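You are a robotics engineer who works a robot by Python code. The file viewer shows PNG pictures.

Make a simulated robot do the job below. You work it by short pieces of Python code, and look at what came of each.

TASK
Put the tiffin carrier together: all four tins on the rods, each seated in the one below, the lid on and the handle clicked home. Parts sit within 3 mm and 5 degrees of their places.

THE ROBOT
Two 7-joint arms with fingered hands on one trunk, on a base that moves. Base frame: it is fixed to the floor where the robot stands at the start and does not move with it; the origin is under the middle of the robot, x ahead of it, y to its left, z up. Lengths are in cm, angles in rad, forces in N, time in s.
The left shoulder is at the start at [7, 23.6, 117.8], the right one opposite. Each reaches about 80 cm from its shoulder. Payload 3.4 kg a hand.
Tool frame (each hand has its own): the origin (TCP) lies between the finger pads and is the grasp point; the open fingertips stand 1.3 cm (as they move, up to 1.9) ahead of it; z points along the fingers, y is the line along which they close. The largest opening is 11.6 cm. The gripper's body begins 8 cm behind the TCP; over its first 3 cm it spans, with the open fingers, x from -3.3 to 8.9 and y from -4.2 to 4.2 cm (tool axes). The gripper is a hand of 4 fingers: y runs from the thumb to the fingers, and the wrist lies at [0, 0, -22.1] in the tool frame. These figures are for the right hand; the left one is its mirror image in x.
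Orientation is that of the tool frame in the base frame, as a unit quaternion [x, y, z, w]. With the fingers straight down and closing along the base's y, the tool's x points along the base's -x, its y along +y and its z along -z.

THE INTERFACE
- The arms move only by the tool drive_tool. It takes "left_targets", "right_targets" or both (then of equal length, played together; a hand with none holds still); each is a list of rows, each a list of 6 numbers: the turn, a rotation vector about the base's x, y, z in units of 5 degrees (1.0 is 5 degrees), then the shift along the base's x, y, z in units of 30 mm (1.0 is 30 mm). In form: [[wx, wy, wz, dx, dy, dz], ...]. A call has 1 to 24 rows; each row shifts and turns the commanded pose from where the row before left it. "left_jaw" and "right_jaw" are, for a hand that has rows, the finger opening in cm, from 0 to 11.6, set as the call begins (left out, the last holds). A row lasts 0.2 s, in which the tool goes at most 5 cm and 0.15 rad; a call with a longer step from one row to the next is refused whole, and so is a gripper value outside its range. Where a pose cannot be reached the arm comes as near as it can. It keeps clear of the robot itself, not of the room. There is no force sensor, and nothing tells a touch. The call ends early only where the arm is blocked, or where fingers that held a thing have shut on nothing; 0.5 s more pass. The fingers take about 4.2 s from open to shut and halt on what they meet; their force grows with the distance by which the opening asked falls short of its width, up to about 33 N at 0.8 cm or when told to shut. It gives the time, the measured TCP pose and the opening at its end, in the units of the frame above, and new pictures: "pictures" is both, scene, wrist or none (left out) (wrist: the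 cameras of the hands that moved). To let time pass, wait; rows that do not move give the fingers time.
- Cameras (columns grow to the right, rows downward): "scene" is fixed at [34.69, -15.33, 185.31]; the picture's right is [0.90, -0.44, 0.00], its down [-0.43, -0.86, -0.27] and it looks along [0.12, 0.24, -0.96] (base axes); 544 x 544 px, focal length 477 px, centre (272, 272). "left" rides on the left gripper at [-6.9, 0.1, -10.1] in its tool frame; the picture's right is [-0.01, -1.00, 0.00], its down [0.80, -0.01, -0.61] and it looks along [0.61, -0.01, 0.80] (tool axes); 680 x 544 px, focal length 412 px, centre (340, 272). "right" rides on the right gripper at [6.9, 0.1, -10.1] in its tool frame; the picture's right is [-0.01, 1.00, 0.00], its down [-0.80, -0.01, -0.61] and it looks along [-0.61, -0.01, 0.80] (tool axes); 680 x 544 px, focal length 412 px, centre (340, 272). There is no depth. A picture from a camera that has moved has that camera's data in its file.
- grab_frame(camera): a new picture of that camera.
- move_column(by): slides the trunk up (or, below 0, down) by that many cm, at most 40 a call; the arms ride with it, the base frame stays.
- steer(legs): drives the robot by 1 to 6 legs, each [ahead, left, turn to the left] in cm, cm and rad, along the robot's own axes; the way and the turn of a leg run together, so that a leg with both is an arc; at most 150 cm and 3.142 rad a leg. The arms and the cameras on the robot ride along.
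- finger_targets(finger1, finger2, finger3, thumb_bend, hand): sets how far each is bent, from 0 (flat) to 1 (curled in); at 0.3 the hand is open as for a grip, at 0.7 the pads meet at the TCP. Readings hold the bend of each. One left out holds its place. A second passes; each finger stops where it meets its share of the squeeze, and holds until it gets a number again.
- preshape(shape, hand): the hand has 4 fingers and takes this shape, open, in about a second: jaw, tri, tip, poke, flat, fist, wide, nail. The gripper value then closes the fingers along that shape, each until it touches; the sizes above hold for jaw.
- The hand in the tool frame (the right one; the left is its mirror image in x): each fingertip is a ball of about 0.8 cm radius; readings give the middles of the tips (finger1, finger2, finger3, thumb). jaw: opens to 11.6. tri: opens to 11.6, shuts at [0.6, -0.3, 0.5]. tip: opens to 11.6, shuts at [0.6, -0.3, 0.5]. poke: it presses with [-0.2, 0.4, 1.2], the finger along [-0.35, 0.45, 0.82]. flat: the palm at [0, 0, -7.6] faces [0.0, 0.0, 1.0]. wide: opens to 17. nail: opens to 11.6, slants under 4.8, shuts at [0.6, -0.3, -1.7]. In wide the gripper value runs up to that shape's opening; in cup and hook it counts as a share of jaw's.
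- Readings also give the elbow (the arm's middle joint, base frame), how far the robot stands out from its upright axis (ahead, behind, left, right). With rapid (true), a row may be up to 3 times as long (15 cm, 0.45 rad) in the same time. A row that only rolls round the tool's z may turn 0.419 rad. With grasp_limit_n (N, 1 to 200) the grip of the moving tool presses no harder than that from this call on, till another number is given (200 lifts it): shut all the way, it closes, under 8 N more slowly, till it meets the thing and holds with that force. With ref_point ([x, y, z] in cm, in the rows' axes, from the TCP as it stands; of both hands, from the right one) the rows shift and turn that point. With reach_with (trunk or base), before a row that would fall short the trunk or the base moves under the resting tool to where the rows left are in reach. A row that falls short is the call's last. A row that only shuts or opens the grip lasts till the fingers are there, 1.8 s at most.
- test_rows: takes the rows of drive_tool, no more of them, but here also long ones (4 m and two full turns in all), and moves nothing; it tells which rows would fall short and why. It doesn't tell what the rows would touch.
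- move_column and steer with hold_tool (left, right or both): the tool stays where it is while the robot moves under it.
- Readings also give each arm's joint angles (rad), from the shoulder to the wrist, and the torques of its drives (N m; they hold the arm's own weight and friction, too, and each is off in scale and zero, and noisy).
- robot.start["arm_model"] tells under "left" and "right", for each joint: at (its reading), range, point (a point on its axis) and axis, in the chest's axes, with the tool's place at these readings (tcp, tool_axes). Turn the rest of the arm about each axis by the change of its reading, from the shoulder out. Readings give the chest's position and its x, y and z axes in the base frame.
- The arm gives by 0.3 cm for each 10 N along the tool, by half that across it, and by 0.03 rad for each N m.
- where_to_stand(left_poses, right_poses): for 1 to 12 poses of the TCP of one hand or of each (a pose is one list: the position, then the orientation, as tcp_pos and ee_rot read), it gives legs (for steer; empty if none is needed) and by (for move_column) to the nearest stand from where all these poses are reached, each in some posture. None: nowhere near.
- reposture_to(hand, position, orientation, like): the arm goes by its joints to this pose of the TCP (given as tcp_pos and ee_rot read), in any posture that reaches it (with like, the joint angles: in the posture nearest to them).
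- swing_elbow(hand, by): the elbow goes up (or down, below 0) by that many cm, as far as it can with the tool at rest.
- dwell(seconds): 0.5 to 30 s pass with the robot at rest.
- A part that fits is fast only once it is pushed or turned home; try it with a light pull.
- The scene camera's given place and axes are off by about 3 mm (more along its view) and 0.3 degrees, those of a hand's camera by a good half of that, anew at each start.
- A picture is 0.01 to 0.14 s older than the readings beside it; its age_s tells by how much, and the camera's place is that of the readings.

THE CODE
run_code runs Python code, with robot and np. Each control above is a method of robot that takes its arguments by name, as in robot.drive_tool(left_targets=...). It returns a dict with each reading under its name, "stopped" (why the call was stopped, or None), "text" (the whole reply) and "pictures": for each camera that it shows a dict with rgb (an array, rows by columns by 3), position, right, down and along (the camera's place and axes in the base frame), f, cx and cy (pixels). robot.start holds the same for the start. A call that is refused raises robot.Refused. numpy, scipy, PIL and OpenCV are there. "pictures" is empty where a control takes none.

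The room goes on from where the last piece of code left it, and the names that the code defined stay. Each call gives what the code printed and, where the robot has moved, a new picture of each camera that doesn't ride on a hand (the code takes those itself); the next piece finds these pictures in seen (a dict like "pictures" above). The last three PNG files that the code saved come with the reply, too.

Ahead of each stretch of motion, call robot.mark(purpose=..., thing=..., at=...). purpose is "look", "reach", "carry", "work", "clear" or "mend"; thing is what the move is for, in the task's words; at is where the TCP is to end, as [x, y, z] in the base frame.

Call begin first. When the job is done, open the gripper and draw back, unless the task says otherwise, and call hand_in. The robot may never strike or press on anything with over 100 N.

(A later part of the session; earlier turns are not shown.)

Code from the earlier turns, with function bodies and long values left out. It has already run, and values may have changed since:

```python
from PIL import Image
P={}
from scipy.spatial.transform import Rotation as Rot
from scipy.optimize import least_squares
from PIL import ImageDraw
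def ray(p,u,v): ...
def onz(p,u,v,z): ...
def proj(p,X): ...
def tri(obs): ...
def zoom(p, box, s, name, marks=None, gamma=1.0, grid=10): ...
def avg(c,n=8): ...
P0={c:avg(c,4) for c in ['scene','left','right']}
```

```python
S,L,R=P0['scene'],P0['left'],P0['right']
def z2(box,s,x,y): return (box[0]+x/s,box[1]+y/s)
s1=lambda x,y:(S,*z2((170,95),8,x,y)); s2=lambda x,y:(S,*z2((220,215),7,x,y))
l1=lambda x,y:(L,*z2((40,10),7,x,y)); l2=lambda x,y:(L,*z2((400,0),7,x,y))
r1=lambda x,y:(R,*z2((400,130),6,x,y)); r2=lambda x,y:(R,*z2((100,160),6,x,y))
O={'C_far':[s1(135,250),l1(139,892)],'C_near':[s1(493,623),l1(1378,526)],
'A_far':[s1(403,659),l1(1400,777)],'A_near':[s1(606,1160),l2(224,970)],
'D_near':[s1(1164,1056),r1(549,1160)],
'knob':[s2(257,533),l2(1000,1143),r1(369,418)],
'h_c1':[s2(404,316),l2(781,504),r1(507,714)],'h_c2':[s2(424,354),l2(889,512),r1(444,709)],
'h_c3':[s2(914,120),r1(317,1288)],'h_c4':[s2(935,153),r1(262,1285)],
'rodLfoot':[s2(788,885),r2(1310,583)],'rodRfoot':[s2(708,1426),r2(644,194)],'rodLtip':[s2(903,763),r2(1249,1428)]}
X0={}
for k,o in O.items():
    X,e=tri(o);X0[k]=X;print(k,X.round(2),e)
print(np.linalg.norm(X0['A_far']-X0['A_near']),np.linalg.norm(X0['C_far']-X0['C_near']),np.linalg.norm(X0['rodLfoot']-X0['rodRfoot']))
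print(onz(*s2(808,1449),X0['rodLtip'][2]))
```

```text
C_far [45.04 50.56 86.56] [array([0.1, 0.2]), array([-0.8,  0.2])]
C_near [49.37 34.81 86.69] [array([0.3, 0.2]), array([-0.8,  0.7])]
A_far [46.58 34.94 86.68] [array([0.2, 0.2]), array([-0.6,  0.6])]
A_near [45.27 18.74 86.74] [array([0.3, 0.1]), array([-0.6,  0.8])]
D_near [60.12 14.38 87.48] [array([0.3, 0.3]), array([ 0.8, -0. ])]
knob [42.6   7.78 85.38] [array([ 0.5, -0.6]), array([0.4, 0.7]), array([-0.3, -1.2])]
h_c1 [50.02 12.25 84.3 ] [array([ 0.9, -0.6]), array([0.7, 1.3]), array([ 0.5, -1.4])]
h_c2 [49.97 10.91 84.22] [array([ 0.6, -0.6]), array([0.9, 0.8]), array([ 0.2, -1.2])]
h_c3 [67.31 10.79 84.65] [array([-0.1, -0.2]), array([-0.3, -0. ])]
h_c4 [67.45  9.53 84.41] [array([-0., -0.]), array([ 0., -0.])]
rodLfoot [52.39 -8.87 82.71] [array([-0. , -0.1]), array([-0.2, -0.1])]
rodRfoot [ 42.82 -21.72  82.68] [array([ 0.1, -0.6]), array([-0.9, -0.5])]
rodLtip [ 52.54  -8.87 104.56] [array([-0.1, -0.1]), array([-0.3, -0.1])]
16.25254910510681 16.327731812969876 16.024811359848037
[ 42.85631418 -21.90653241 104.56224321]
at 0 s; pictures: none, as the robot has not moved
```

```python
def circ(c,r,n=120):
    t=np.linspace(0,2*np.pi,n,endpoint=False)
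    return np.stack([c[0]+r*np.cos(t),c[1]+r*np.sin(t),np.full(n,c[2])],1)
def fitc(pts):
    pts=np.array(pts);A=np.c_[2*pts[:,:2],np.ones(len(pts))];s=np.linalg.lstsq(A,(pts[:,:2]**2).sum(1),rcond=None)[0]
    r=np.sqrt(s[2]+s[0]**2+s[1]**2);return s[:2].round(2),round(r,2),(np.linalg.norm(pts[:,:2]-s[:2],axis=1)-r).round(2)
print('A',fitc([onz(*s1(*q),86.9) for q in [(500,688),(732,890),(500,1112),(274,900),(340,755),(660,1045)]]))
print('C',fitc([onz(*s1(*q),86.9) for q in [(315,261),(498,420),(310,592),(131,440),(450,305),(180,540)]]))
print('B',fitc([onz(*s1(*q),86.9) for q in [(840,102),(1046,280),(850,459),(690,385),(990,160),(985,405)]]))
print('D',fitc([onz(*s1(*q),87.6) for q in [(1100,625),(1279,790),(1105,945),(932,785),(985,670),(1228,897)]]))
print('C l rim',fitc([onz(*l1(*q),86.85) for q in [(570,210),(318,305),(224,560),(340,890),(840,1163),(1183,800),(1050,455),(860,295)]]))
for z in (82.5,83,83.3): print('C l bot',z,fitc([onz(*l1(*q),z) for q in [(500,168),(740,99),(950,152),(1150,305),(1255,450),(1313,700),(1255,900),(1150,1010)]]))
print('Bnear',onz(*s1(950,521),86.7),'Dfar',onz(*s1(1037,537),87.48))
print('lid',fitc([onz(*s2(*q),83.2) for q in [(255,395),(415,548),(257,703),(97,548)]]),fitc([onz(*r1(*q),83.2) for q in [(385,118),(601,310),(305,583),(89,380),(200,185),(510,490)]]),fitc([onz(*l2(*q),83.2) for q in [(1040,705),(1316,980),(830,1400),(573,1140),(750,815)]]))
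print('base',fitc([onz(*s2(*q),83.0) for q in [(745,920),(981,1165),(770,1388),(524,1140)]]),fitc([onz(*r2(*q),83.0) for q in [(960,110),(1317,410),(1030,672),(660,360)]]))
print('table edge',onz(R,110,102,82.2),onz(R,680,145,82.2),onz(R,188,408,82.2),onz(R,420,417,82.2))
print('can',fitc([onz(*r2(*q),82.2) for q in [(1090,866),(735,1100),(800,980),(1400,965),(1490,1100)]]))
for z in (82,110,120,130,140):
    print(z,'shelf edge',onz(S,303,0,z).round(1),onz(S,420,222,z).round(1),onz(S,544,463,z).round(1))
print('robot base',onz(S,200,468,20),onz(S,130,495,20),onz(L,355,200,20),onz(L,355,250,20),onz(L,515,215,20))
print(proj(S,L['position']))
zoom(S,(272,0,544,544),3,'s.png',gamma=0.7,grid=20)
zoom(S,(0,0,320,200),5,'s2.png',gamma=0.7,grid=20)
zoom(S,(0,250,380,544),4,'s3.png',gamma=0.7,grid=20)
```

```text
A (array([45.97, 27.06]), np.float64(6.36), array([ 0.01,  0.04,  0.05,  0.  , -0.02, -0.08]))
C (array([47.4 , 42.85]), np.float64(5.35), array([-0.01, -0.08,  0.06, -0.  ,  0.07, -0.04]))
B (array([63.29, 40.32]), np.float64(5.85), array([ 0.06, -0.  ,  0.11, -0.08, -0.05, -0.04]))
D (array([62.41, 22.37]), np.float64(4.83), array([ 0.03,  0.01,  0.04,  0.  , -0.04, -0.05]))
C l rim (array([47.11, 42.76]), np.float64(5.4), array([-0.01, -0.01, -0.03,  0.04, -0.  , -0.04,  0.05,  0.  ]))
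C l bot 82.5 (array([47.22, 42.62]), np.float64(5.84), array([ 0.01, -0.02, -0.  , -0.01,  0.05, -0.01, -0.05,  0.03]))
C l bot 83 (array([47.35, 42.41]), np.float64(5.76), array([ 0.01, -0.02, -0.  , -0.01,  0.05, -0.01, -0.05,  0.03]))
C l bot 83.3 (array([47.43, 42.29]), np.float64(5.72), array([ 0.01, -0.02, -0.  , -0.01,  0.05, -0.01, -0.05,  0.03]))
Bnear [62.46417309 31.98179439 86.7       ] Dfar [64.23471507 30.05338066 87.48      ]
lid (array([42.39,  7.8 ]), np.float64(4.97), array([-0.01,  0.01, -0.01,  0.01])) (array([42.7 ,  7.79]), np.float64(4.89), array([ 0.02,  0.05,  0.07, -0.01, -0.02, -0.1 ])) (array([42.7 ,  7.85]), np.float64(4.91), array([-0.01,  0.  ,  0.  , -0.01,  0.02]))
base (array([ 47.62, -15.41]), np.float64(6.84), array([ 0., -0.,  0., -0.])) (array([ 47.81, -15.28]), np.float64(6.79), array([-0.01,  0.01, -0.01,  0.01]))
table edge [ 32.68286122 -29.85505605  82.2       ] [37.88079161 32.06297618 82.2       ] [ 86.43212383 -34.24786427  82.2       ] [89.68892309  8.69806244 82.2       ]
can (array([ 71.34, -14.71]), np.float64(10.13), array([ 0.06,  0.13, -0.19,  0.07, -0.07]))
82 shelf edge [88.9 75.2 82. ] [83.8  6.5 82. ] [ 79.1 -49.4  82. ]
110 shelf edge [ 74.2  50.7 110. ] [ 70.5   0.6 110. ] [ 67.1 -40.2 110. ]
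120 shelf edge [ 69.   41.9 120. ] [ 65.7  -1.5 120. ] [ 62.8 -36.9 120. ]
130 shelf edge [ 63.7  33.1 130. ] [ 61.   -3.7 130. ] [ 58.5 -33.6 130. ]
140 shelf edge [ 58.5  24.4 140. ] [ 56.2  -5.8 140. ] [ 54.2 -30.3 140. ]
robot base [  5.54655846 -21.83724597  20.        ] [-17.63893116 -19.2512903   20.        ] [ 4.79571242 21.87615837 20.        ] [-11.74656859  21.33413571  20.        ] [  0.5593211  -23.21090258  20.        ]
[283.35424636  88.25927274]
at 0 s; pictures: s.png, s2.png, s3.png
```

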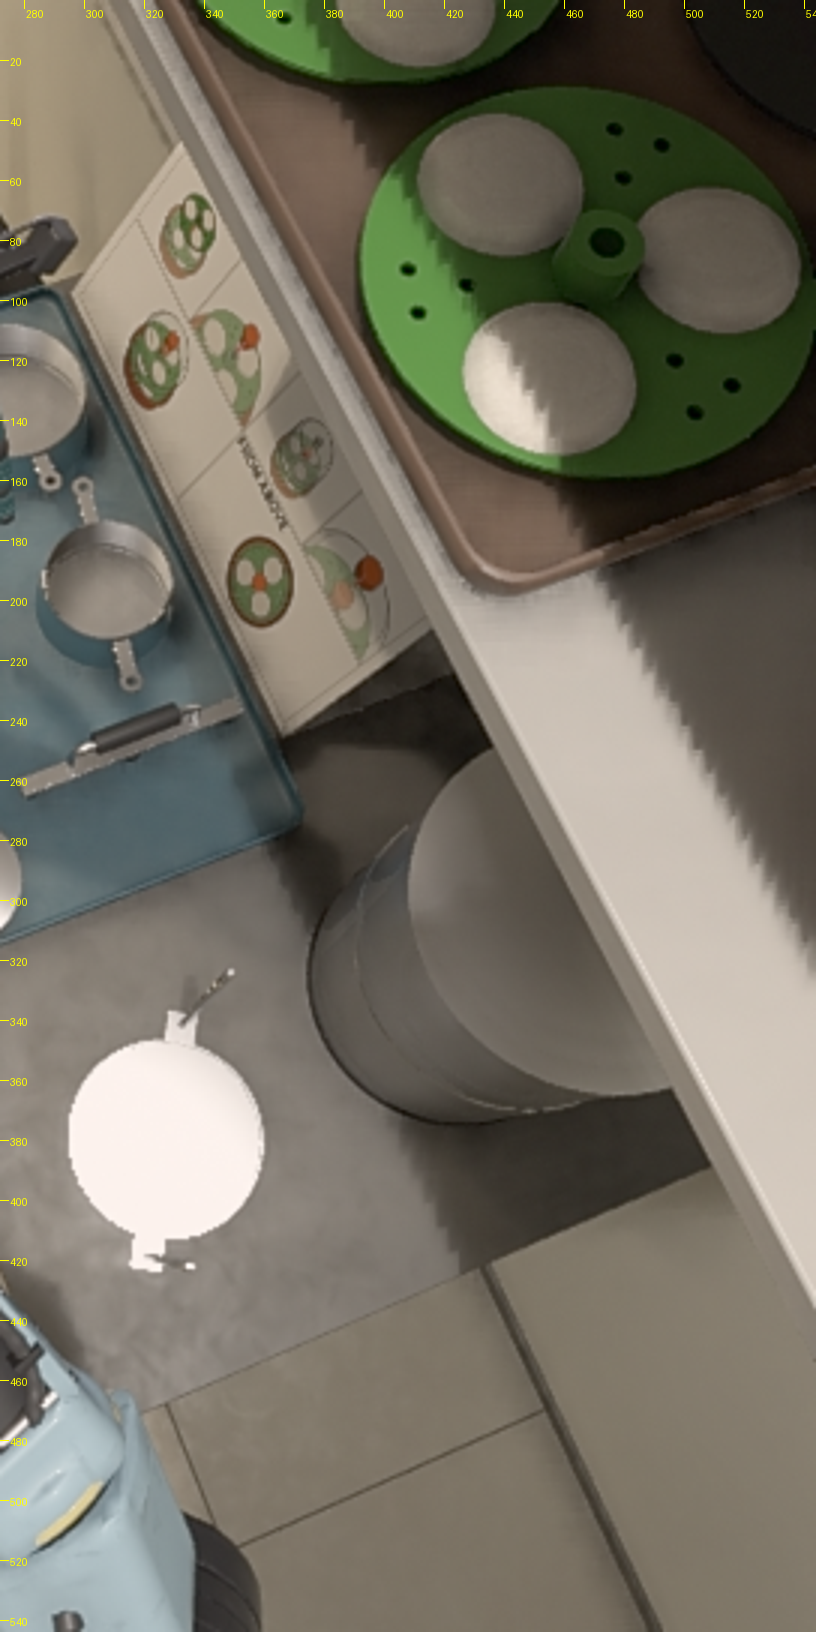

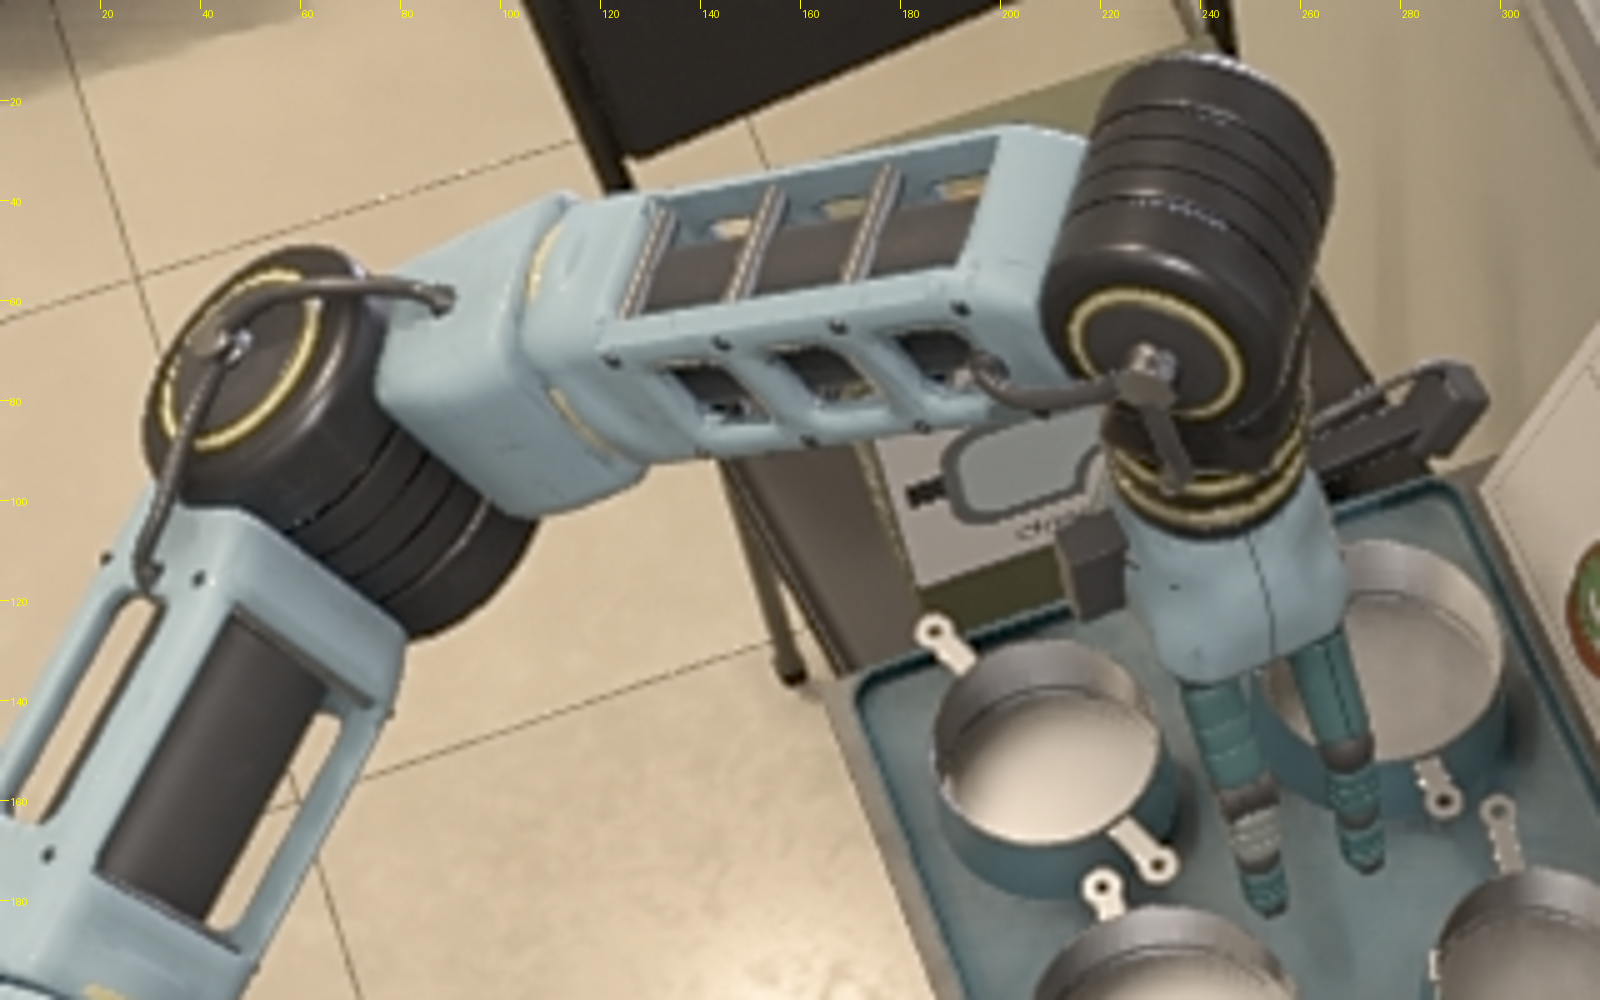

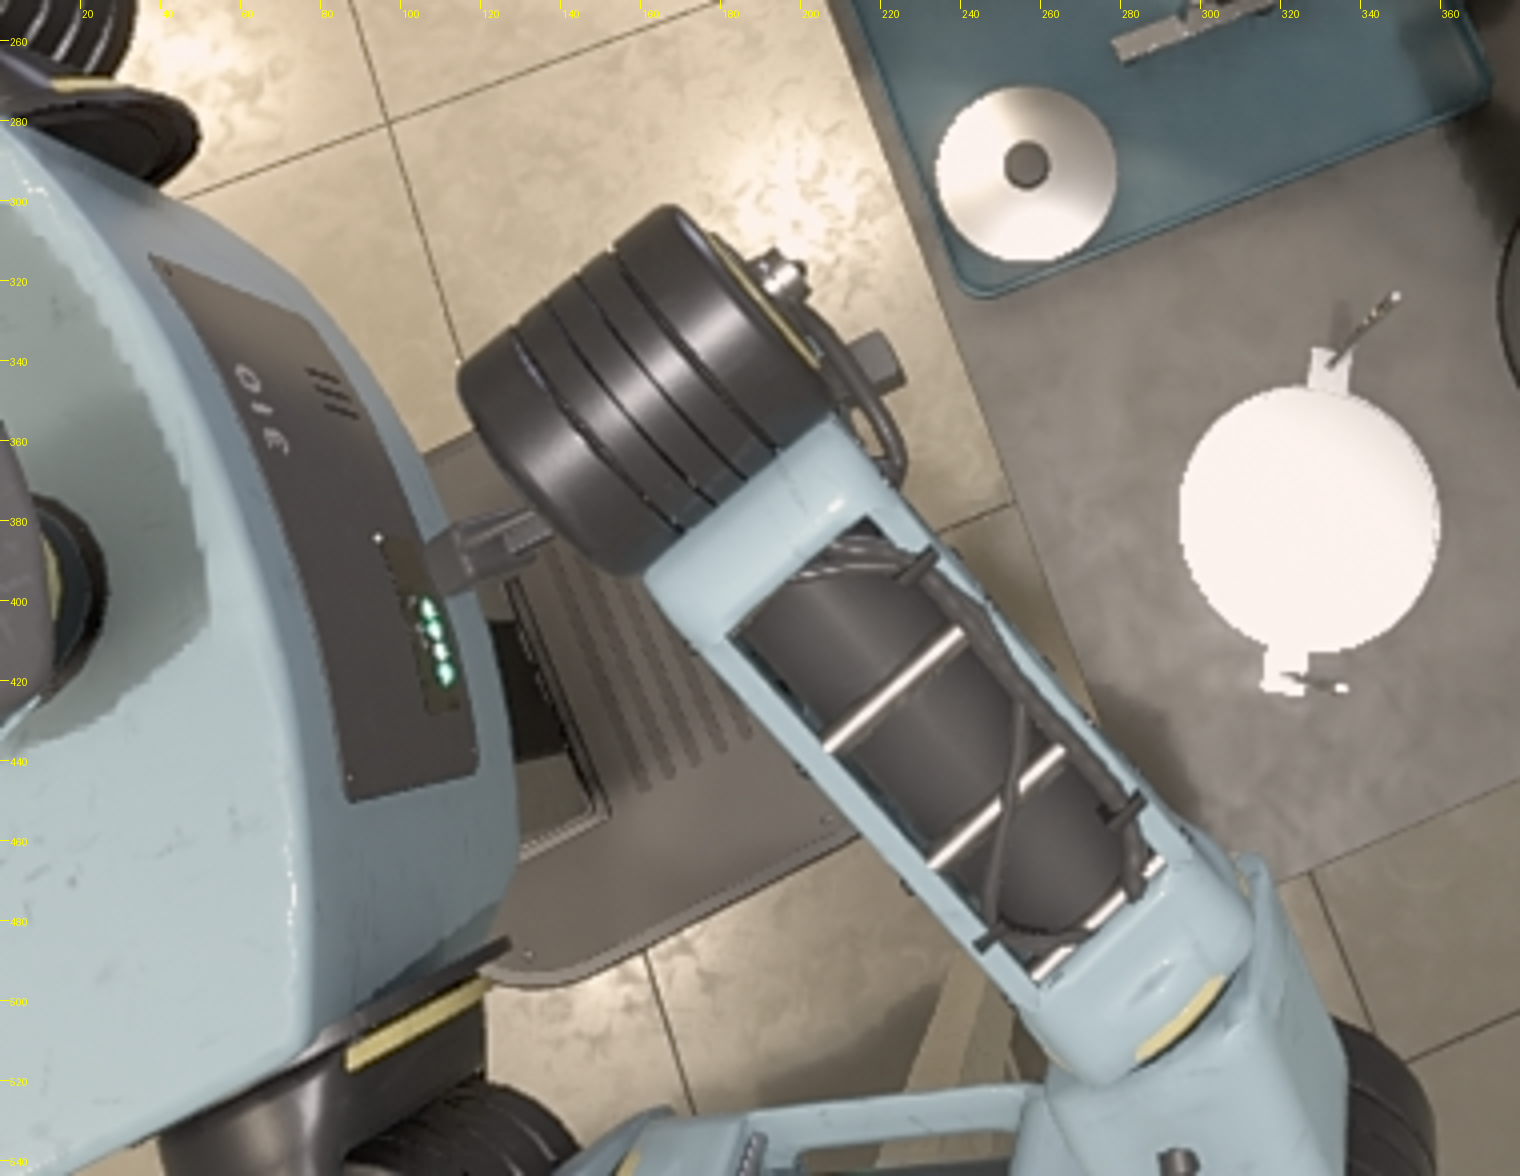

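```python
AM=robot.start['arm_model']['left']
def fk(q):
    Rm=np.eye(3);t=np.zeros(3);pts=[]
    for i in range(7):
        p=np.array(AM['point'][i]);a=np.array(AM['axis'][i]);a=a/np.linalg.norm(a)
        pts.append(Rm@p+t)
        Ri=Rot.from_rotvec(a*(q[i]-AM['at'][i])).as_matrix()
        t=t+Rm@(p-Ri@p);Rm=Rm@Ri
    return Rm@np.array(AM['tcp'])+t,Rm@np.array(AM['tool_axes']).T,pts
RD=Rot.from_quat([0,1,0,0])
def ori(yaw): return Rot.from_euler('z',yaw,degrees=True)*RD   # yaw = direction of the left camera from the tool axis
lo,hi=np.array(AM['range']).T
def ik(pos,yaw,stand,q0=None):
    bx,by,h,dz=stand
    Rb=Rot.from_euler('z',h); p=Rb.inv().apply(np.array(pos)-[bx+.34,by,117.4+dz]); Rt=Rb.inv()*ori(yaw)
    q0=np.clip(AM['at'],lo+.01,hi-.01) if q0 is None else q0
    def f(q):
        x,Rm,_=fk(q)
        return np.r_[x-p,30*(Rot.from_matrix(Rm)*Rt.inv()).as_rotvec(),0.05*((q-(lo+hi)/2)/((hi-lo)/2))**3,0.02*(q-q0)[:6]]
    s=least_squares(f,q0,bounds=(lo,hi));x,Rm,pts=fk(s.x)
    return s.x,np.linalg.norm(s.fun[:6]),Rb.apply(pts[3])+[bx,by,117.8+dz]
poses={'A':([46,26.9,85],128),'B':([63.2,40.1,85],127),'C':([47.2,42.7,85],148),'D':([62.2,22.2,85.5],118),'lid':([42.6,7.8,85],60),'h':([58.7,10.8,88],-5),
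'top':([47.7,-15.4,110],97),'bot':([47.7,-15.4,85],97),'htop':([47.7,-15.4,112],53.5)}
print(robot.where_to_stand(left_poses=[list(p)+list(ori(y).as_quat()) for p,y in poses.values()])['text'])
for st in [(6,0,-0.4,0),(6,0,-0.4,6),(8,0,-0.35,5),(6,-3,-0.45,5)]:
    print(st)
    for k,(p,y) in poses.items():
        q,e,el=ik(p,y,st);print('  ',k,q.round(2),round(e,2),el.round(0))
r=robot.grab_frame(camera='left');print(r['text'])
print('card',onz(S,366,246,82.2),onz(S,296,97,82.2),tri([(S,358.3,194),(R,493,378.7)]),tri([(S,395,190.7),(R,465.5,441)]))
```

```text
legs: [[15.0, 0.0, 0.0], [0.0, 0.0, -0.262]]
by: 10.0
(6, 0, -0.4, 0)
   A [ 1.02  1.93 -1.52  2.35 -1.78  1.11  1.54] 0.0 [ 26.  46. 122.]
   B [ 1.08  1.59 -1.42  1.41 -1.51  1.24  0.86] 0.0 [ 34.  43. 117.]
   C [ 1.07  2.13 -1.64  1.99 -1.52  1.02  1.25] 0.0 [ 21.  46. 123.]
   D [ 1.17  1.38 -1.42  1.73 -1.68  1.34  1.25] 0.0 [ 38.  40. 115.]
   lid [ 1.15  1.23 -1.56  2.42 -1.95  1.42  1.09] 0.0 [ 41.  38. 113.]
   h [ 1.32  1.18 -1.51  1.88 -1.71  1.44 -0.55] 0.0 [ 42.  36. 115.]
   top [ 2.01  0.32 -1.65  1.53 -1.16  1.65  1.74] 0.0 [ 46.  15. 129.]
   bot [ 1.4   0.33 -1.68  1.6  -1.74  1.41  1.81] 0.0 [ 48.  15. 113.]
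   htop [ 2.04  0.3  -1.64  1.49 -1.12  1.68  0.96] 0.0 [ 46.  15. 130.]
(6, 0, -0.4, 6)
   A [ 0.87  1.79 -1.57  2.24 -1.92  0.95  1.63] 0.0 [ 30.  45. 126.]
   B [ 0.95  1.49 -1.44  1.31 -1.48  1.09  0.83] 0.0 [ 36.  42. 121.]
   C [ 0.91  1.99 -1.7   1.89 -1.54  0.8   1.29] 0.0 [ 25.  46. 129.]
   D [ 1.04  1.31 -1.44  1.64 -1.74  1.21  1.24] 0.0 [ 39.  39. 119.]
   lid [ 0.99  1.17 -1.6   2.3  -2.12  1.32  1.08] 0.0 [ 41.  37. 117.]
   h [ 1.17  1.13 -1.5   1.81 -1.81  1.33 -0.56] 0.0 [ 43.  36. 119.]
   top [ 1.87  0.34 -1.66  1.62 -1.29  1.58  1.78] 0.0 [ 47.  15. 132.]
   bot [ 1.25  0.3  -1.69  1.5  -1.86  1.34  1.77] 0.0 [ 47.  14. 115.]
   htop [ 1.91  0.34 -1.64  1.59 -1.25  1.6   1.01] 0.0 [ 47.  15. 133.]
(8, 0, -0.35, 5)
   A [ 0.88  1.78 -1.55  2.31 -1.94  1.    1.65] 0.0 [ 30.  46. 125.]
   B [ 0.98  1.5  -1.43  1.4  -1.53  1.12  0.89] 0.0 [ 36.  44. 121.]
   C [ 0.94  2.   -1.68  1.97 -1.59  0.84  1.32] 0.0 [ 24.  47. 128.]
   D [ 1.07  1.29 -1.45  1.71 -1.76  1.24  1.28] 0.0 [ 40.  41. 118.]
   lid [ 1.04  1.11 -1.63  2.34 -2.12  1.36  1.13] 0.0 [ 42.  37. 115.]
   h [ 1.21  1.09 -1.53  1.86 -1.81  1.36 -0.52] 0.0 [ 44.  36. 118.]
   top [ 1.9   0.26 -1.64  1.61 -1.25  1.57  1.8 ] 0.0 [ 48.  15. 132.]
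   bot [ 1.28  0.23 -1.71  1.52 -1.85  1.36  1.81] 0.0 [ 48.  14. 115.]
   htop [ 1.94  0.26 -1.63  1.58 -1.21  1.6   1.03] 0.0 [ 48.  15. 133.]
(6, -3, -0.45, 5)
   A [ 0.89  1.96 -1.64  2.25 -1.84  0.87  1.49] 0.0 [ 28.  42. 128.]
   B [ 0.94  1.59 -1.48  1.26 -1.38  1.06  0.71] 0.0 [ 36.  39. 122.]
   C [ 0.94  2.08 -1.77  1.83 -1.41  0.78  1.11] 0.0 [ 25.  42. 129.]
   D [ 1.01  1.47 -1.43  1.68 -1.68  1.17  1.17] 0.0 [ 38.  37. 120.]
   lid [ 0.9   1.38 -1.53  2.4  -2.12  1.27  1.03] 0.0 [ 39.  36. 118.]
   h [ 1.12  1.32 -1.45  1.89 -1.78  1.31 -0.61] 0.0 [ 41.  35. 119.]
   top [ 1.91  0.52 -1.65  1.78 -1.27  1.59  1.82] 0.0 [ 49.  15. 131.]
   bot [ 1.26  0.49 -1.68  1.7  -1.88  1.36  1.82] 0.0 [ 49.  14. 115.]
   htop [ 1.95  0.52 -1.64  1.76 -1.23  1.62  1.05] 0.0 [ 48.  15. 132.]
taken
card [69.63263925  6.8690995  82.2       ] [73.33905889 49.03705344 82.2       ] (array([72.58928807, 17.3738595 , 86.85291599]), [array([0.1, 0.1]), array([ 0.2, -0. ])]) (array([76.77732131, 12.0273267 , 94.63992198]), [array([0.1, 0.2]), array([ 0.4, -0. ])])
at 0 s; pictures: scene
```

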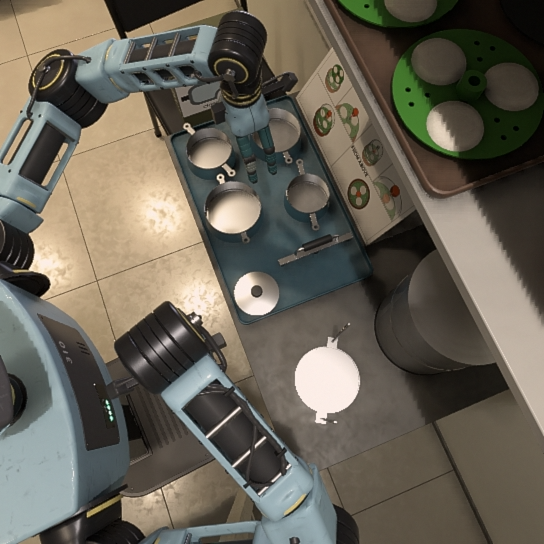

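```python
robot.mark(purpose='reach',thing='largest tin',at=[46.0,26.9,85.0])
r=robot.steer(legs=[[4,0,-0.43]],hold_tool='left');print(r['text'])
if not r['stopped']:
    r=robot.move_column(by=8,hold_tool='left');print(r['text'])
last=r
P1={c:avg(c,3) for c in ['left','right']}
zoom(P1['right'],(0,0,680,544),2,'r.png',grid=50)
```

```text
t: 2.8
left_tcp_pos: [50.95, 26.26, 111.42]
left_ee_rot: [0.006, 1.0, -0.002, 0.0]
left_grip_width: 11.6
left_shape: jaw
left_bend: [0.3, 0.3, 0.3, 0.3]
left_fingertips: [[-1.99, 6.55, 0.45], [1.91, 6.67, 0.52], [1.87, -6.67, 0.45], [-1.91, -6.59, 0.42]]
left_joint angles: [1.765, 1.4, -1.272, 1.88, -1.375, 2.019, -0.773]
left_joint torques: [5.91, -1.95, 5.33, -0.27, 0.03, 0.09, -0.03]
left_elbow: [30.06, 44.07, 119.84]
right_tcp_pos: [27.9, -13.44, 117.22]
right_ee_rot: [0.139, 0.99, 0.0, -0.001]
right_grip_width: 11.6
right_shape: jaw
right_bend: [0.3, 0.3, 0.3, 0.3]
right_fingertips: [[1.89, 6.65, 0.47], [-1.93, 6.65, 0.45], [-1.93, -6.55, 0.44], [1.91, -6.58, 0.48]]
right_joint angles: [1.805, 0.414, -1.018, 2.053, 2.107, -2.011, 0.251]
right_joint torques: [9.14, 0.51, 3.21, -2.55, -0.01, -0.05, -0.07]
right_elbow: [24.32, -40.47, 125.26]
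trunk travel left (down, up): [-68.5, 25.5]
robot x, y, heading: [2.66, -0.67, -0.279]
stands out: [48.6, 26.3, 56.6, 39.1]
chest position: [2.81, -0.27, 117.84]
chest axes: [[0.9614, -0.2753, -0.0024], [0.2753, 0.9614, -0.0011], [0.0026, 0.0004, 1.0]]
cut short: leg 1
t: 4.6
left_tcp_pos: [50.81, 26.14, 111.48]
left_ee_rot: [0.006, 1.0, -0.002, -0.001]
left_grip_width: 11.6
left_shape: jaw
left_bend: [0.3, 0.3, 0.3, 0.3]
left_fingertips: [[-1.99, 6.55, 0.45], [1.91, 6.67, 0.52], [1.87, -6.67, 0.45], [-1.91, -6.59, 0.42]]
left_joint angles: [1.653, 1.499, -1.4, 1.997, -1.457, 1.796, -0.792]
left_joint torques: [5.73, -0.98, 5.74, 0.33, 0.02, -0.05, -0.01]
left_elbow: [27.75, 45.04, 126.69]
right_tcp_pos: [27.83, -13.3, 125.25]
right_ee_rot: [0.138, 0.99, 0.0, -0.001]
right_grip_width: 11.6
right_shape: jaw
right_bend: [0.3, 0.3, 0.3, 0.3]
right_fingertips: [[1.89, 6.65, 0.47], [-1.93, 6.65, 0.45], [-1.93, -6.55, 0.44], [1.91, -6.58, 0.48]]
right_joint angles: [1.806, 0.415, -1.021, 2.053, 2.107, -2.007, 0.25]
right_joint torques: [9.65, 1.03, 2.86, -2.67, 0.09, -0.02, -0.12]
right_elbow: [24.53, -40.37, 133.49]
trunk travel left (down, up): [-76.5, 17.5]
robot x, y, heading: [2.66, -0.66, -0.279]
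stands out: [48.6, 26.3, 57.1, 39.1]
chest position: [2.78, -0.24, 125.78]
chest axes: [[0.9615, -0.2749, -0.0021], [0.2749, 0.9615, -0.0012], [0.0023, 0.0006, 1.0]]
diff 0.9336631343713956
diff 2.467443411188005
at 5 s; pictures: scene, r.png
```

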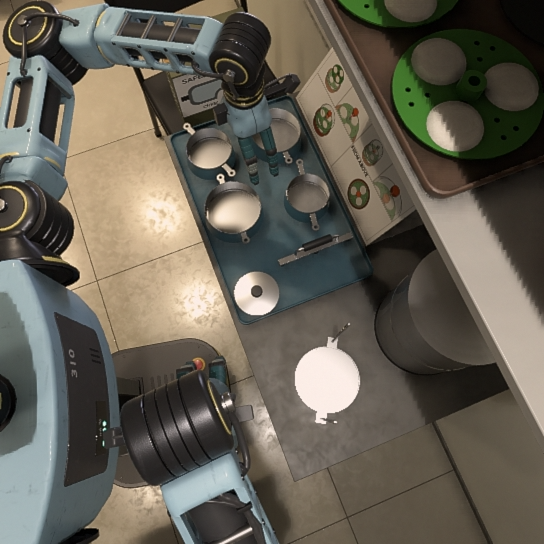

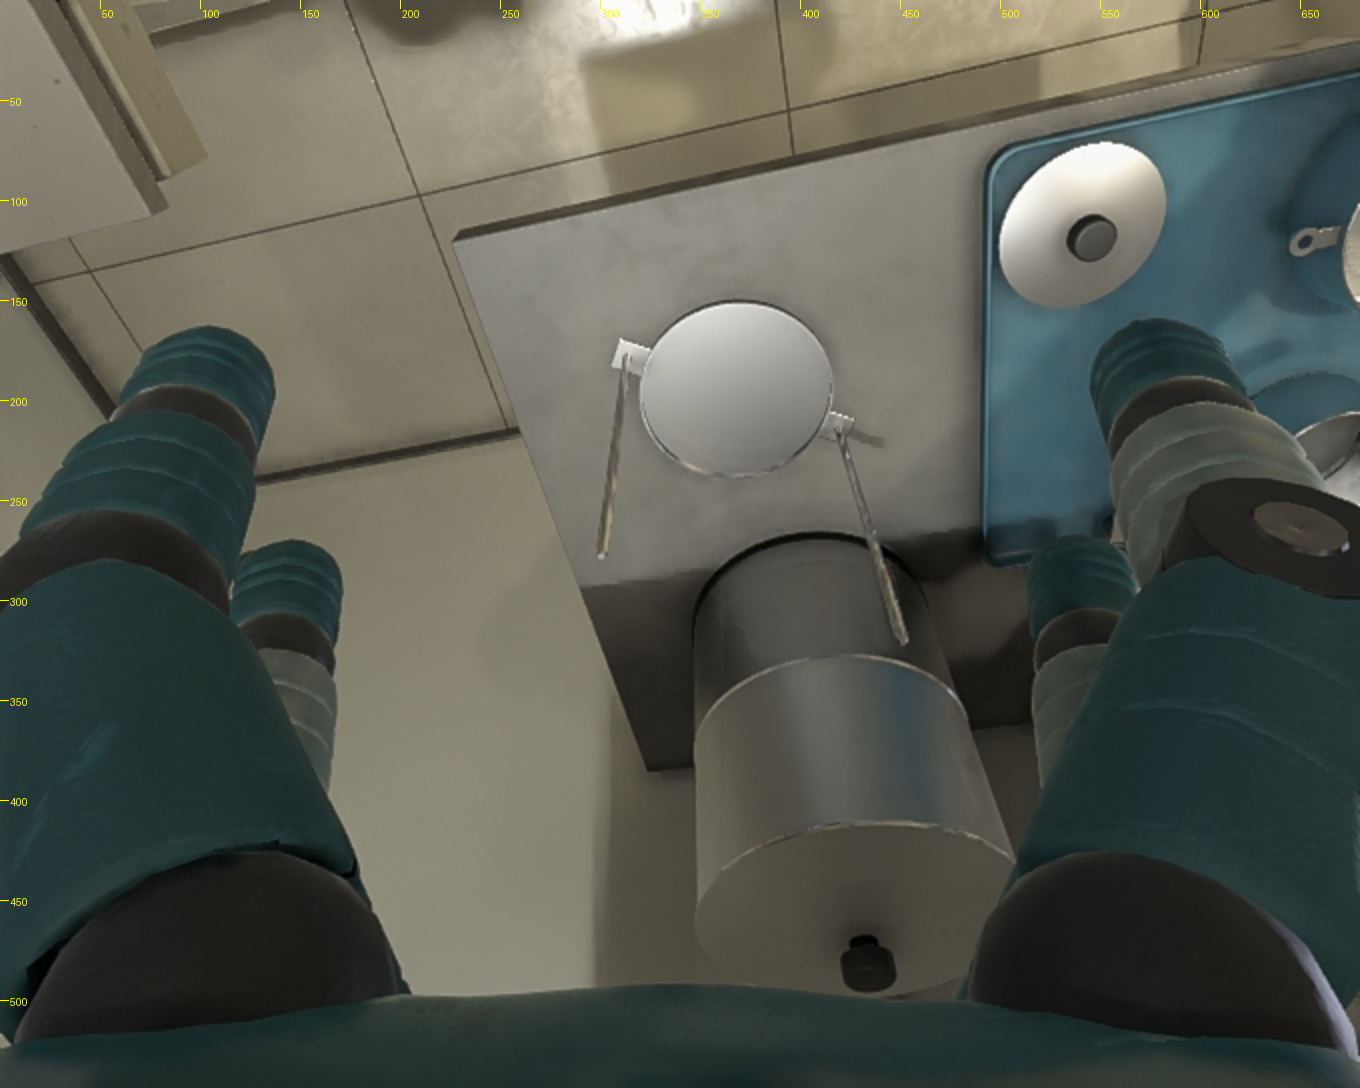

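```python
cmd={'p':np.array(last['left_tcp_pos'],float),'R':Rot.from_quat(last['left_ee_rot'])}
def row(p0,R0,p1,R1): return list(np.degrees((R1*R0.inv()).as_rotvec())/5)+list((np.array(p1)-p0)/3)
def test(seq):
    p,Rr=cmd['p'],cmd['R'];rows=[]
    for p1,y in seq:
        rows.append(row(p,Rr,p1,ori(y)));p,Rr=np.array(p1,float),ori(y)
    print(robot.test_rows(left_targets=rows)['text'])
T=[47.7,-15.4,110];Bt=[47.7,-15.4,85]
test([([46,26.9,95],127),poses['A'],([46,20,110],110),(T,96),(Bt,96),(T,96),([50,20,105],110),([63.2,40.1,94],127),poses['B'],([63.2,40.1,93],127),([50,20,108],110),(T,96),(Bt,96),(T,96),poses['C'],(T,96),poses['D'],(T,96),poses['lid'],(T,96),poses['h'],poses['htop']])
print(robot.where_to_stand(left_poses=[list(p)+list(ori(y).as_quat()) for p,y in poses.values()])['text'])
for k,(p,y) in poses.items():
    q,e,el=ik(p,y,(2.5,-.3,-.279,8),np.array(last['left_joint angles']));print('  ',k,q.round(2),round(e,2),el.round(0))
print({k:v for k,v in P1['left'].items() if k!='rgb'})
print({k:v for k,v in P1['right'].items() if k!='rgb'})
zoom(P1['right'],(280,140,480,340),7,'r.png')
```

```text
Traceback (most recent call last):
  File "code8", line 10, in <module>
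    test([([46,26.9,95],127),poses['A'],([46,20,110],110),(T,96),(Bt,96),(T,96),([50,20,105],110),([63.2,40.1,94],127),poses['B'],([63.2,40.1,93],127),([50,20,108],110),(T,96),(Bt,96),(T,96),poses['C'],(T,96),poses['D'],(T,96),poses['lid'],(T,96),poses['h'],poses['htop']])
    ~~~~^^^^^^^^^^^^^^^^^^^^^^^^^^^^^^^^^^^^^^^^^^^^^^^^^^^^^^^^^^^^^^^^^^^^^^^^^^^^^^^^^^^^^^^^^^^^^^^^^^^^^^^^^^^^^^^^^^^^^^^^^^^^^^^^^^^^^^^^^^^^^^^^^^^^^^^^^^^^^^^^^^^^^^^^^^^^^^^^^^^^^^^^^^^^^^^^^^^^^^^^^^^^^^^^^^^^^^^^^^^^^^^^^^^^^^^^^^^^^^^^^^^^^^^^^^^^^^^^^^^^^^^^^
  File "code8", line 8, in test
    print(robot.test_rows(left_targets=rows)['text'])
          ~~~~~~~~~~~~~~~^^^^^^^^^^^^^^^^^^^
Refused: row 16 goes too far
at 5 s; pictures: scene
```

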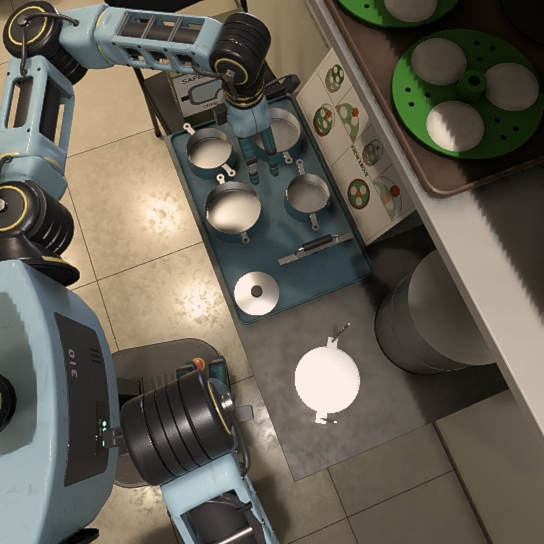

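```python
test([([46,26.9,95],127),poses['A'],([46,20,110],110),(T,96),(Bt,96),(T,96),([50,20,105],110),([63.2,40.1,94],127),poses['B'],([63.2,40.1,93],127),([50,20,108],110),(T,96),(Bt,96)])
test([poses['C'],(T,96),poses['D'],(T,96),poses['lid'],(T,96),poses['h'],poses['htop']])
print(robot.where_to_stand(left_poses=[list(p)+list(ori(y).as_quat()) for p,y in poses.values()])['text'])
for k,(p,y) in poses.items():
    q,e,el=ik(p,y,(2.5,-.3,-.279,8),np.array(last['left_joint angles']));print('  ',k,q.round(2),round(e,2),el.round(0))
print({k:v for k,v in P1['left'].items() if k!='rgb'})
print({k:v for k,v in P1['right'].items() if k!='rgb'})
zoom(P1['right'],(280,140,480,340),7,'r.png')
```

```text
every row is in reach
left fingertips at the last pose, as now bent (base frame): [[40.9, -14.1, 84.7], [41.2, -17.9, 84.6], [54.4, -16.5, 84.6], [54.0, -12.7, 84.6]]
every row is in reach
left fingertips at the last pose, as now bent (base frame): [[43.4, -9.9, 111.7], [41.2, -12.9, 111.6], [51.8, -20.8, 111.6], [54.1, -17.7, 111.6]]
legs: [[7.5, 0.0, 0.0]]
by: -10.0
   A [ 0.95  1.49 -1.54  2.01 -1.89  1.07  1.54] 0.0 [ 27.  45. 123.]
   B [ 1.08  1.1  -1.47  0.89 -1.53  1.18  0.7 ] 0.0 [ 35.  39. 119.]
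   C [ 0.93  1.68 -1.58  1.69 -1.58  0.92  1.31] 0.0 [ 23.  47. 126.]
   D [ 1.17  0.97 -1.55  1.28 -1.7   1.21  1.1 ] 0.0 [ 37.  36. 119.]
   lid [ 1.11  0.96 -1.68  2.05 -2.05  1.28  0.93] 0.0 [ 37.  36. 118.]
   h [ 1.26  0.83 -1.61  1.47 -1.76  1.29 -0.71] 0.0 [ 39.  33. 120.]
   top [ 1.82  0.16 -1.68  1.36 -1.31  1.55  1.59] 0.0 [ 41.  15. 132.]
   bot [ 1.23  0.08 -1.71  1.16 -1.82  1.29  1.54] 0.0 [ 40.  13. 116.]
   htop [ 1.86  0.15 -1.68  1.34 -1.28  1.58  0.82] 0.0 [ 41.  14. 133.]
{'position': array([ 57.87,  26.32, 121.53]), 'right': array([-0.0039, -1.    ,  0.0031]), 'down': array([-0.7938,  0.005 ,  0.6082]), 'along': array([-6.082e-01, -1.000e-04, -7.938e-01]), 'f': 412.0, 'cx': 340.0, 'cy': 272.0, 'age_s': 0.083}
{'position': array([ 21.28, -11.41, 135.22]), 'right': array([ 0.2836,  0.959 , -0.0015]), 'down': array([ 0.7642, -0.225 ,  0.6045]), 'along': array([ 0.5794, -0.1724, -0.7967]), 'f': 412.0, 'cx': 340.0, 'cy': 272.0, 'age_s': 0.083}
at 5 s; pictures: scene, r.png
```

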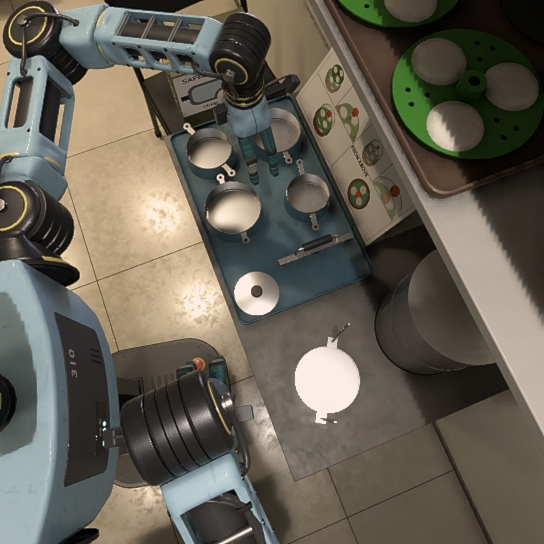

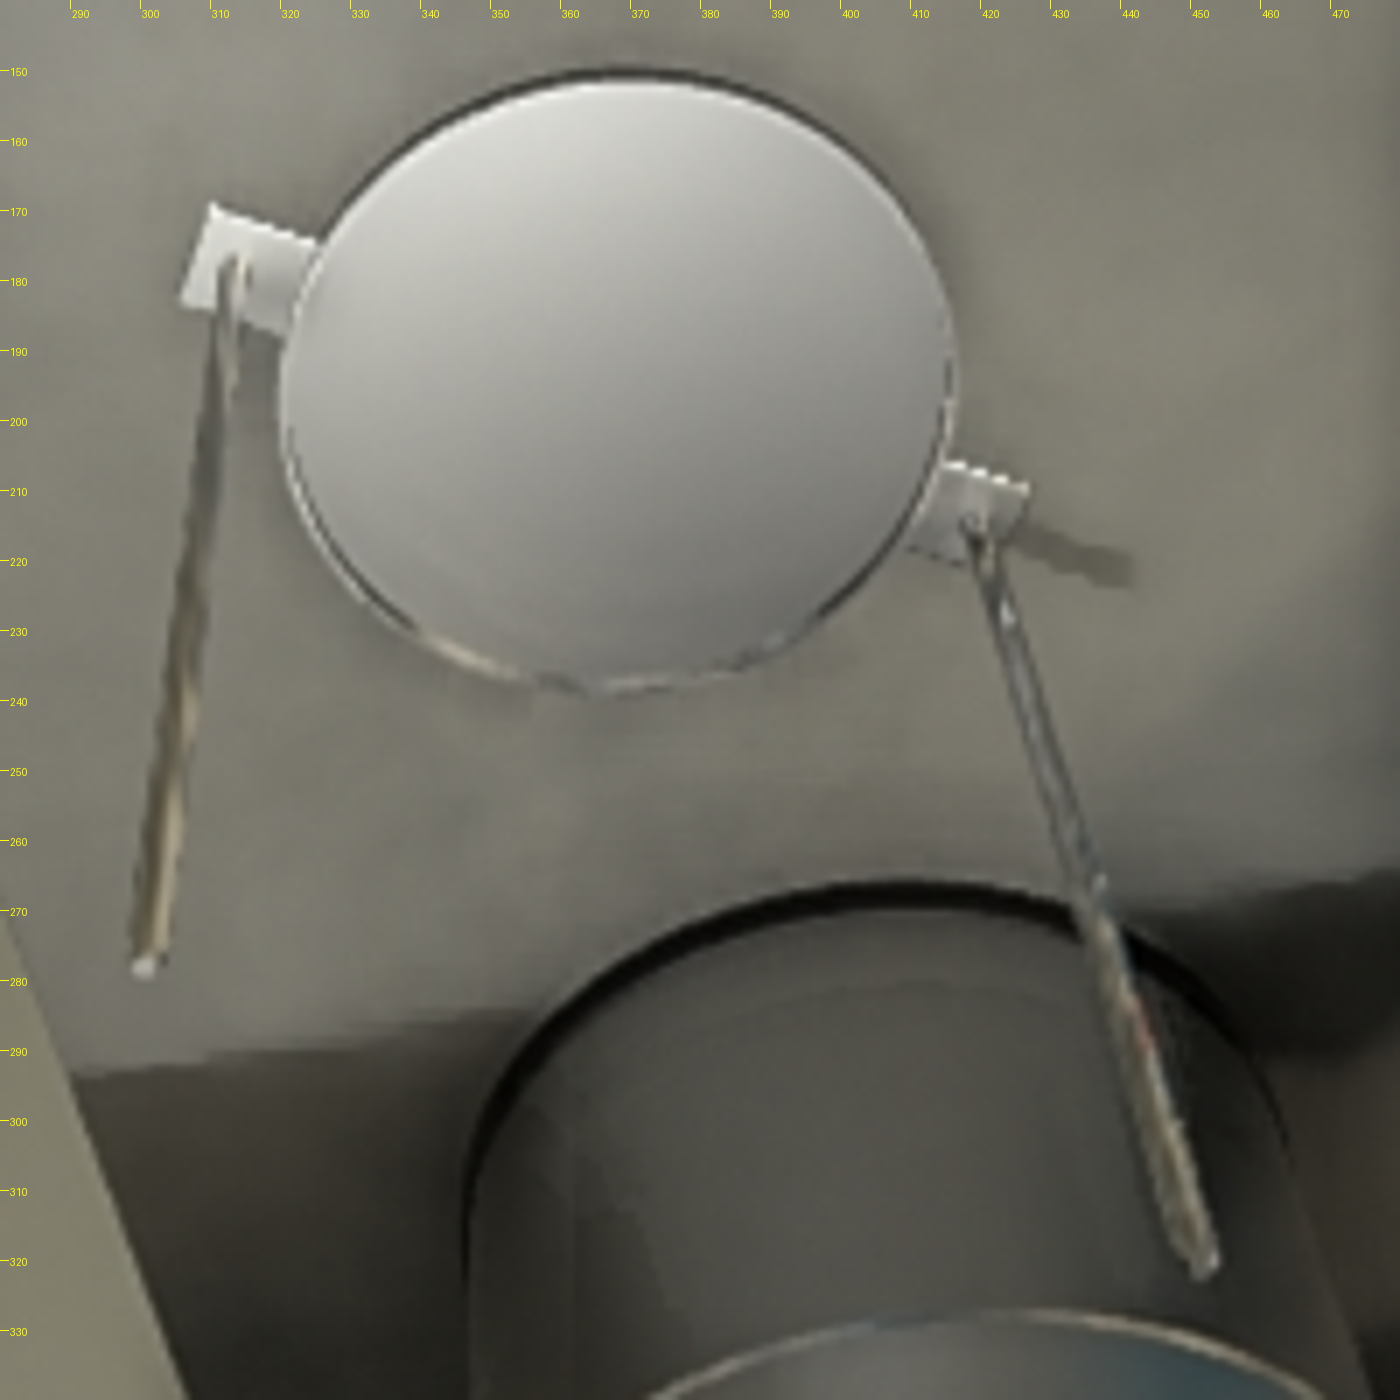

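```python
R1=P1['right']; r3=lambda x,y:(R1,*z2((280,140),7,x,y))
print(tri([s2(903,763),r2(1249,1430),r3(1202,1268)]),tri([s2(808,1449),r3(144,967)]))
from scipy.spatial.transform import Slerp
from scipy.ndimage import gaussian_filter1d
LOG=[]
def plan(wps,v=3.5,w=0.125,blend=2.0,nmin=2):
    ps=[cmd['p']]+[np.array(a[0],float) for a in wps]
    Rs=[cmd['R']]+[a[1] if isinstance(a[1],Rot) else ori(a[1]) for a in wps]
    seg=[max(np.linalg.norm(ps[i+1]-ps[i])/v,(Rs[i+1]*Rs[i].inv()).magnitude()/w,1e-4) for i in range(len(wps))]
    s=np.r_[0,np.cumsum(seg)];tot=s[-1]
    g=np.linspace(0,tot,801)
    rv=np.array([(Rr*Rs[0].inv()).as_rotvec() for Rr in Rs])
    D=np.stack([np.interp(g,s,np.c_[np.array(ps),rv][:,k]) for k in range(6)],1)
    if len(wps)>1 and blend>0:
        E=np.r_[2*D[0]-D[:0:-1],D,2*D[-1]-D[-2::-1]]
        D=gaussian_filter1d(E,blend/v/tot*800,axis=0)[800:1601]
    n=max(nmin,int(np.ceil(tot+2)))
    sp=np.minimum(1,np.minimum(np.arange(n)+.7,n-np.arange(n)-.5)/2.2);u=np.cumsum(sp)/sp.sum()*tot
    Q=np.stack([np.interp(u,g,D[:,k]) for k in range(6)],1)
    return [(q[:3],Rot.from_rotvec(q[3:])*Rs[0]) for q in Q]
def show(r):
    Rm=Rot.from_quat(r['left_ee_rot'])
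    print('t',r['t'],'stopped',r['stopped'],'tcp',r['left_tcp_pos'],'rpy',(Rm*RD.inv()).as_euler('zyx',degrees=True).round(2),'| cmd',cmd['p'].round(2),(cmd['R']*RD.inv()).as_euler('zyx',degrees=True).round(2))
    print('  w',r['left_grip_width'],'tips',r['left_fingertips'],'\n  q',r['left_joint angles'],'tq',r['left_joint torques'],'elbow',r['left_elbow'],'chest',r['chest position'])
    ex=r['text'].split('chest axes')[1].split('\n')[1:]
    if ex: print('  ',ex)
def go(wps,jaw=None,lim=None,**k):
    global last
    pl=plan(wps,**k)
    for i in range(0,len(pl),24):
        rows=[];p,Rr=cmd['p'],cmd['R']
        for p1,R1_ in pl[i:i+24]:
            rows.append([float(x) for x in row(p,Rr,p1,R1_)]);p,Rr=p1,R1_
        kw={}
        if jaw is not None and i==0: kw['left_jaw']=jaw
        if lim is not None: kw['grasp_limit_n']=lim
        last=robot.drive_tool(left_targets=rows,**kw);cmd['p'],cmd['R']=p,Rr
        LOG.append((dict(cmd),last))
        if last['stopped'] or 'short' in last['text']: break
    show(last);return last
def grip(jaw,lim=None,n=1):
    global last
    kw={} if lim is None else {'grasp_limit_n':lim}
    last=robot.drive_tool(left_targets=[[0]*6]*n,left_jaw=jaw,**kw);LOG.append((dict(cmd),last));show(last);return last
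def snap(cams=('scene','left','right'),n=4):
    out={}
    for c in cams:
        Ls=[robot.grab_frame(camera=c)['pictures'][c] for i in range(n)]
        p=dict(Ls[-1]); p['rgb']=np.mean([l['rgb'].astype(float) for l in Ls],0);out[c]=p
    out['r']=last;out['cmd']=dict(cmd)
    return out
robot.mark(purpose='reach',thing='largest tin',at=[46.0,26.9,85.0])
r=robot.preshape(shape='wide',hand='left');show(r)
go([([46,26.9,93],127)],jaw=15)
A1=snap()
zoom(A1['left'],(0,0,680,544),2,'l.png',grid=50)
```

```text
(array([ 52.53695284,  -8.87078488, 104.72785795]), [array([ 0.1, -0.3]), array([-0.4,  1.1]), array([-0.3, -1.2])]) (array([ 42.85107279, -21.76843225, 105.02580147]), [array([-0.1, -0.7]), array([-1.1, -0.1])])
t 5.5 stopped None tcp [50.83, 26.18, 111.49] rpy [-0.69  0.12 -0.23] | cmd [ 50.81  26.14 111.48] [-0.69  0.12 -0.23]
  w 16.79 tips [[-1.93, 9.2, -1.15], [1.92, 9.18, -1.18], [1.91, -9.18, -1.21], [-1.92, -9.41, -1.25]] 
  q [1.653, 1.499, -1.4, 1.995, -1.457, 1.796, -0.794] tq [5.9, -1.69, 5.53, 0.29, 0.0, 0.0, 0.01] elbow [27.75, 45.04, 126.69] chest [2.79, -0.24, 125.78]
t 10.8 stopped None tcp [45.97, 26.86, 93.13] rpy [ 1.2702e+02  1.5000e-01 -5.0000e-02] | cmd [46.  26.9 93. ] [127.   0.  -0.]
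  w 14.89 tips [[-1.92, 8.29, -0.61], [1.88, 8.29, -0.66], [1.94, -8.32, -0.59], [-1.85, -8.3, -0.56]] 
  q [1.237, 1.621, -1.602, 2.157, -1.763, 1.262, 1.491] tq [4.18, 2.51, 5.04, 1.24, 0.05, -0.04, -0.05] elbow [24.54, 46.74, 124.95] chest [2.76, -0.24, 125.78]
at 11 s; pictures: scene, l.png
```

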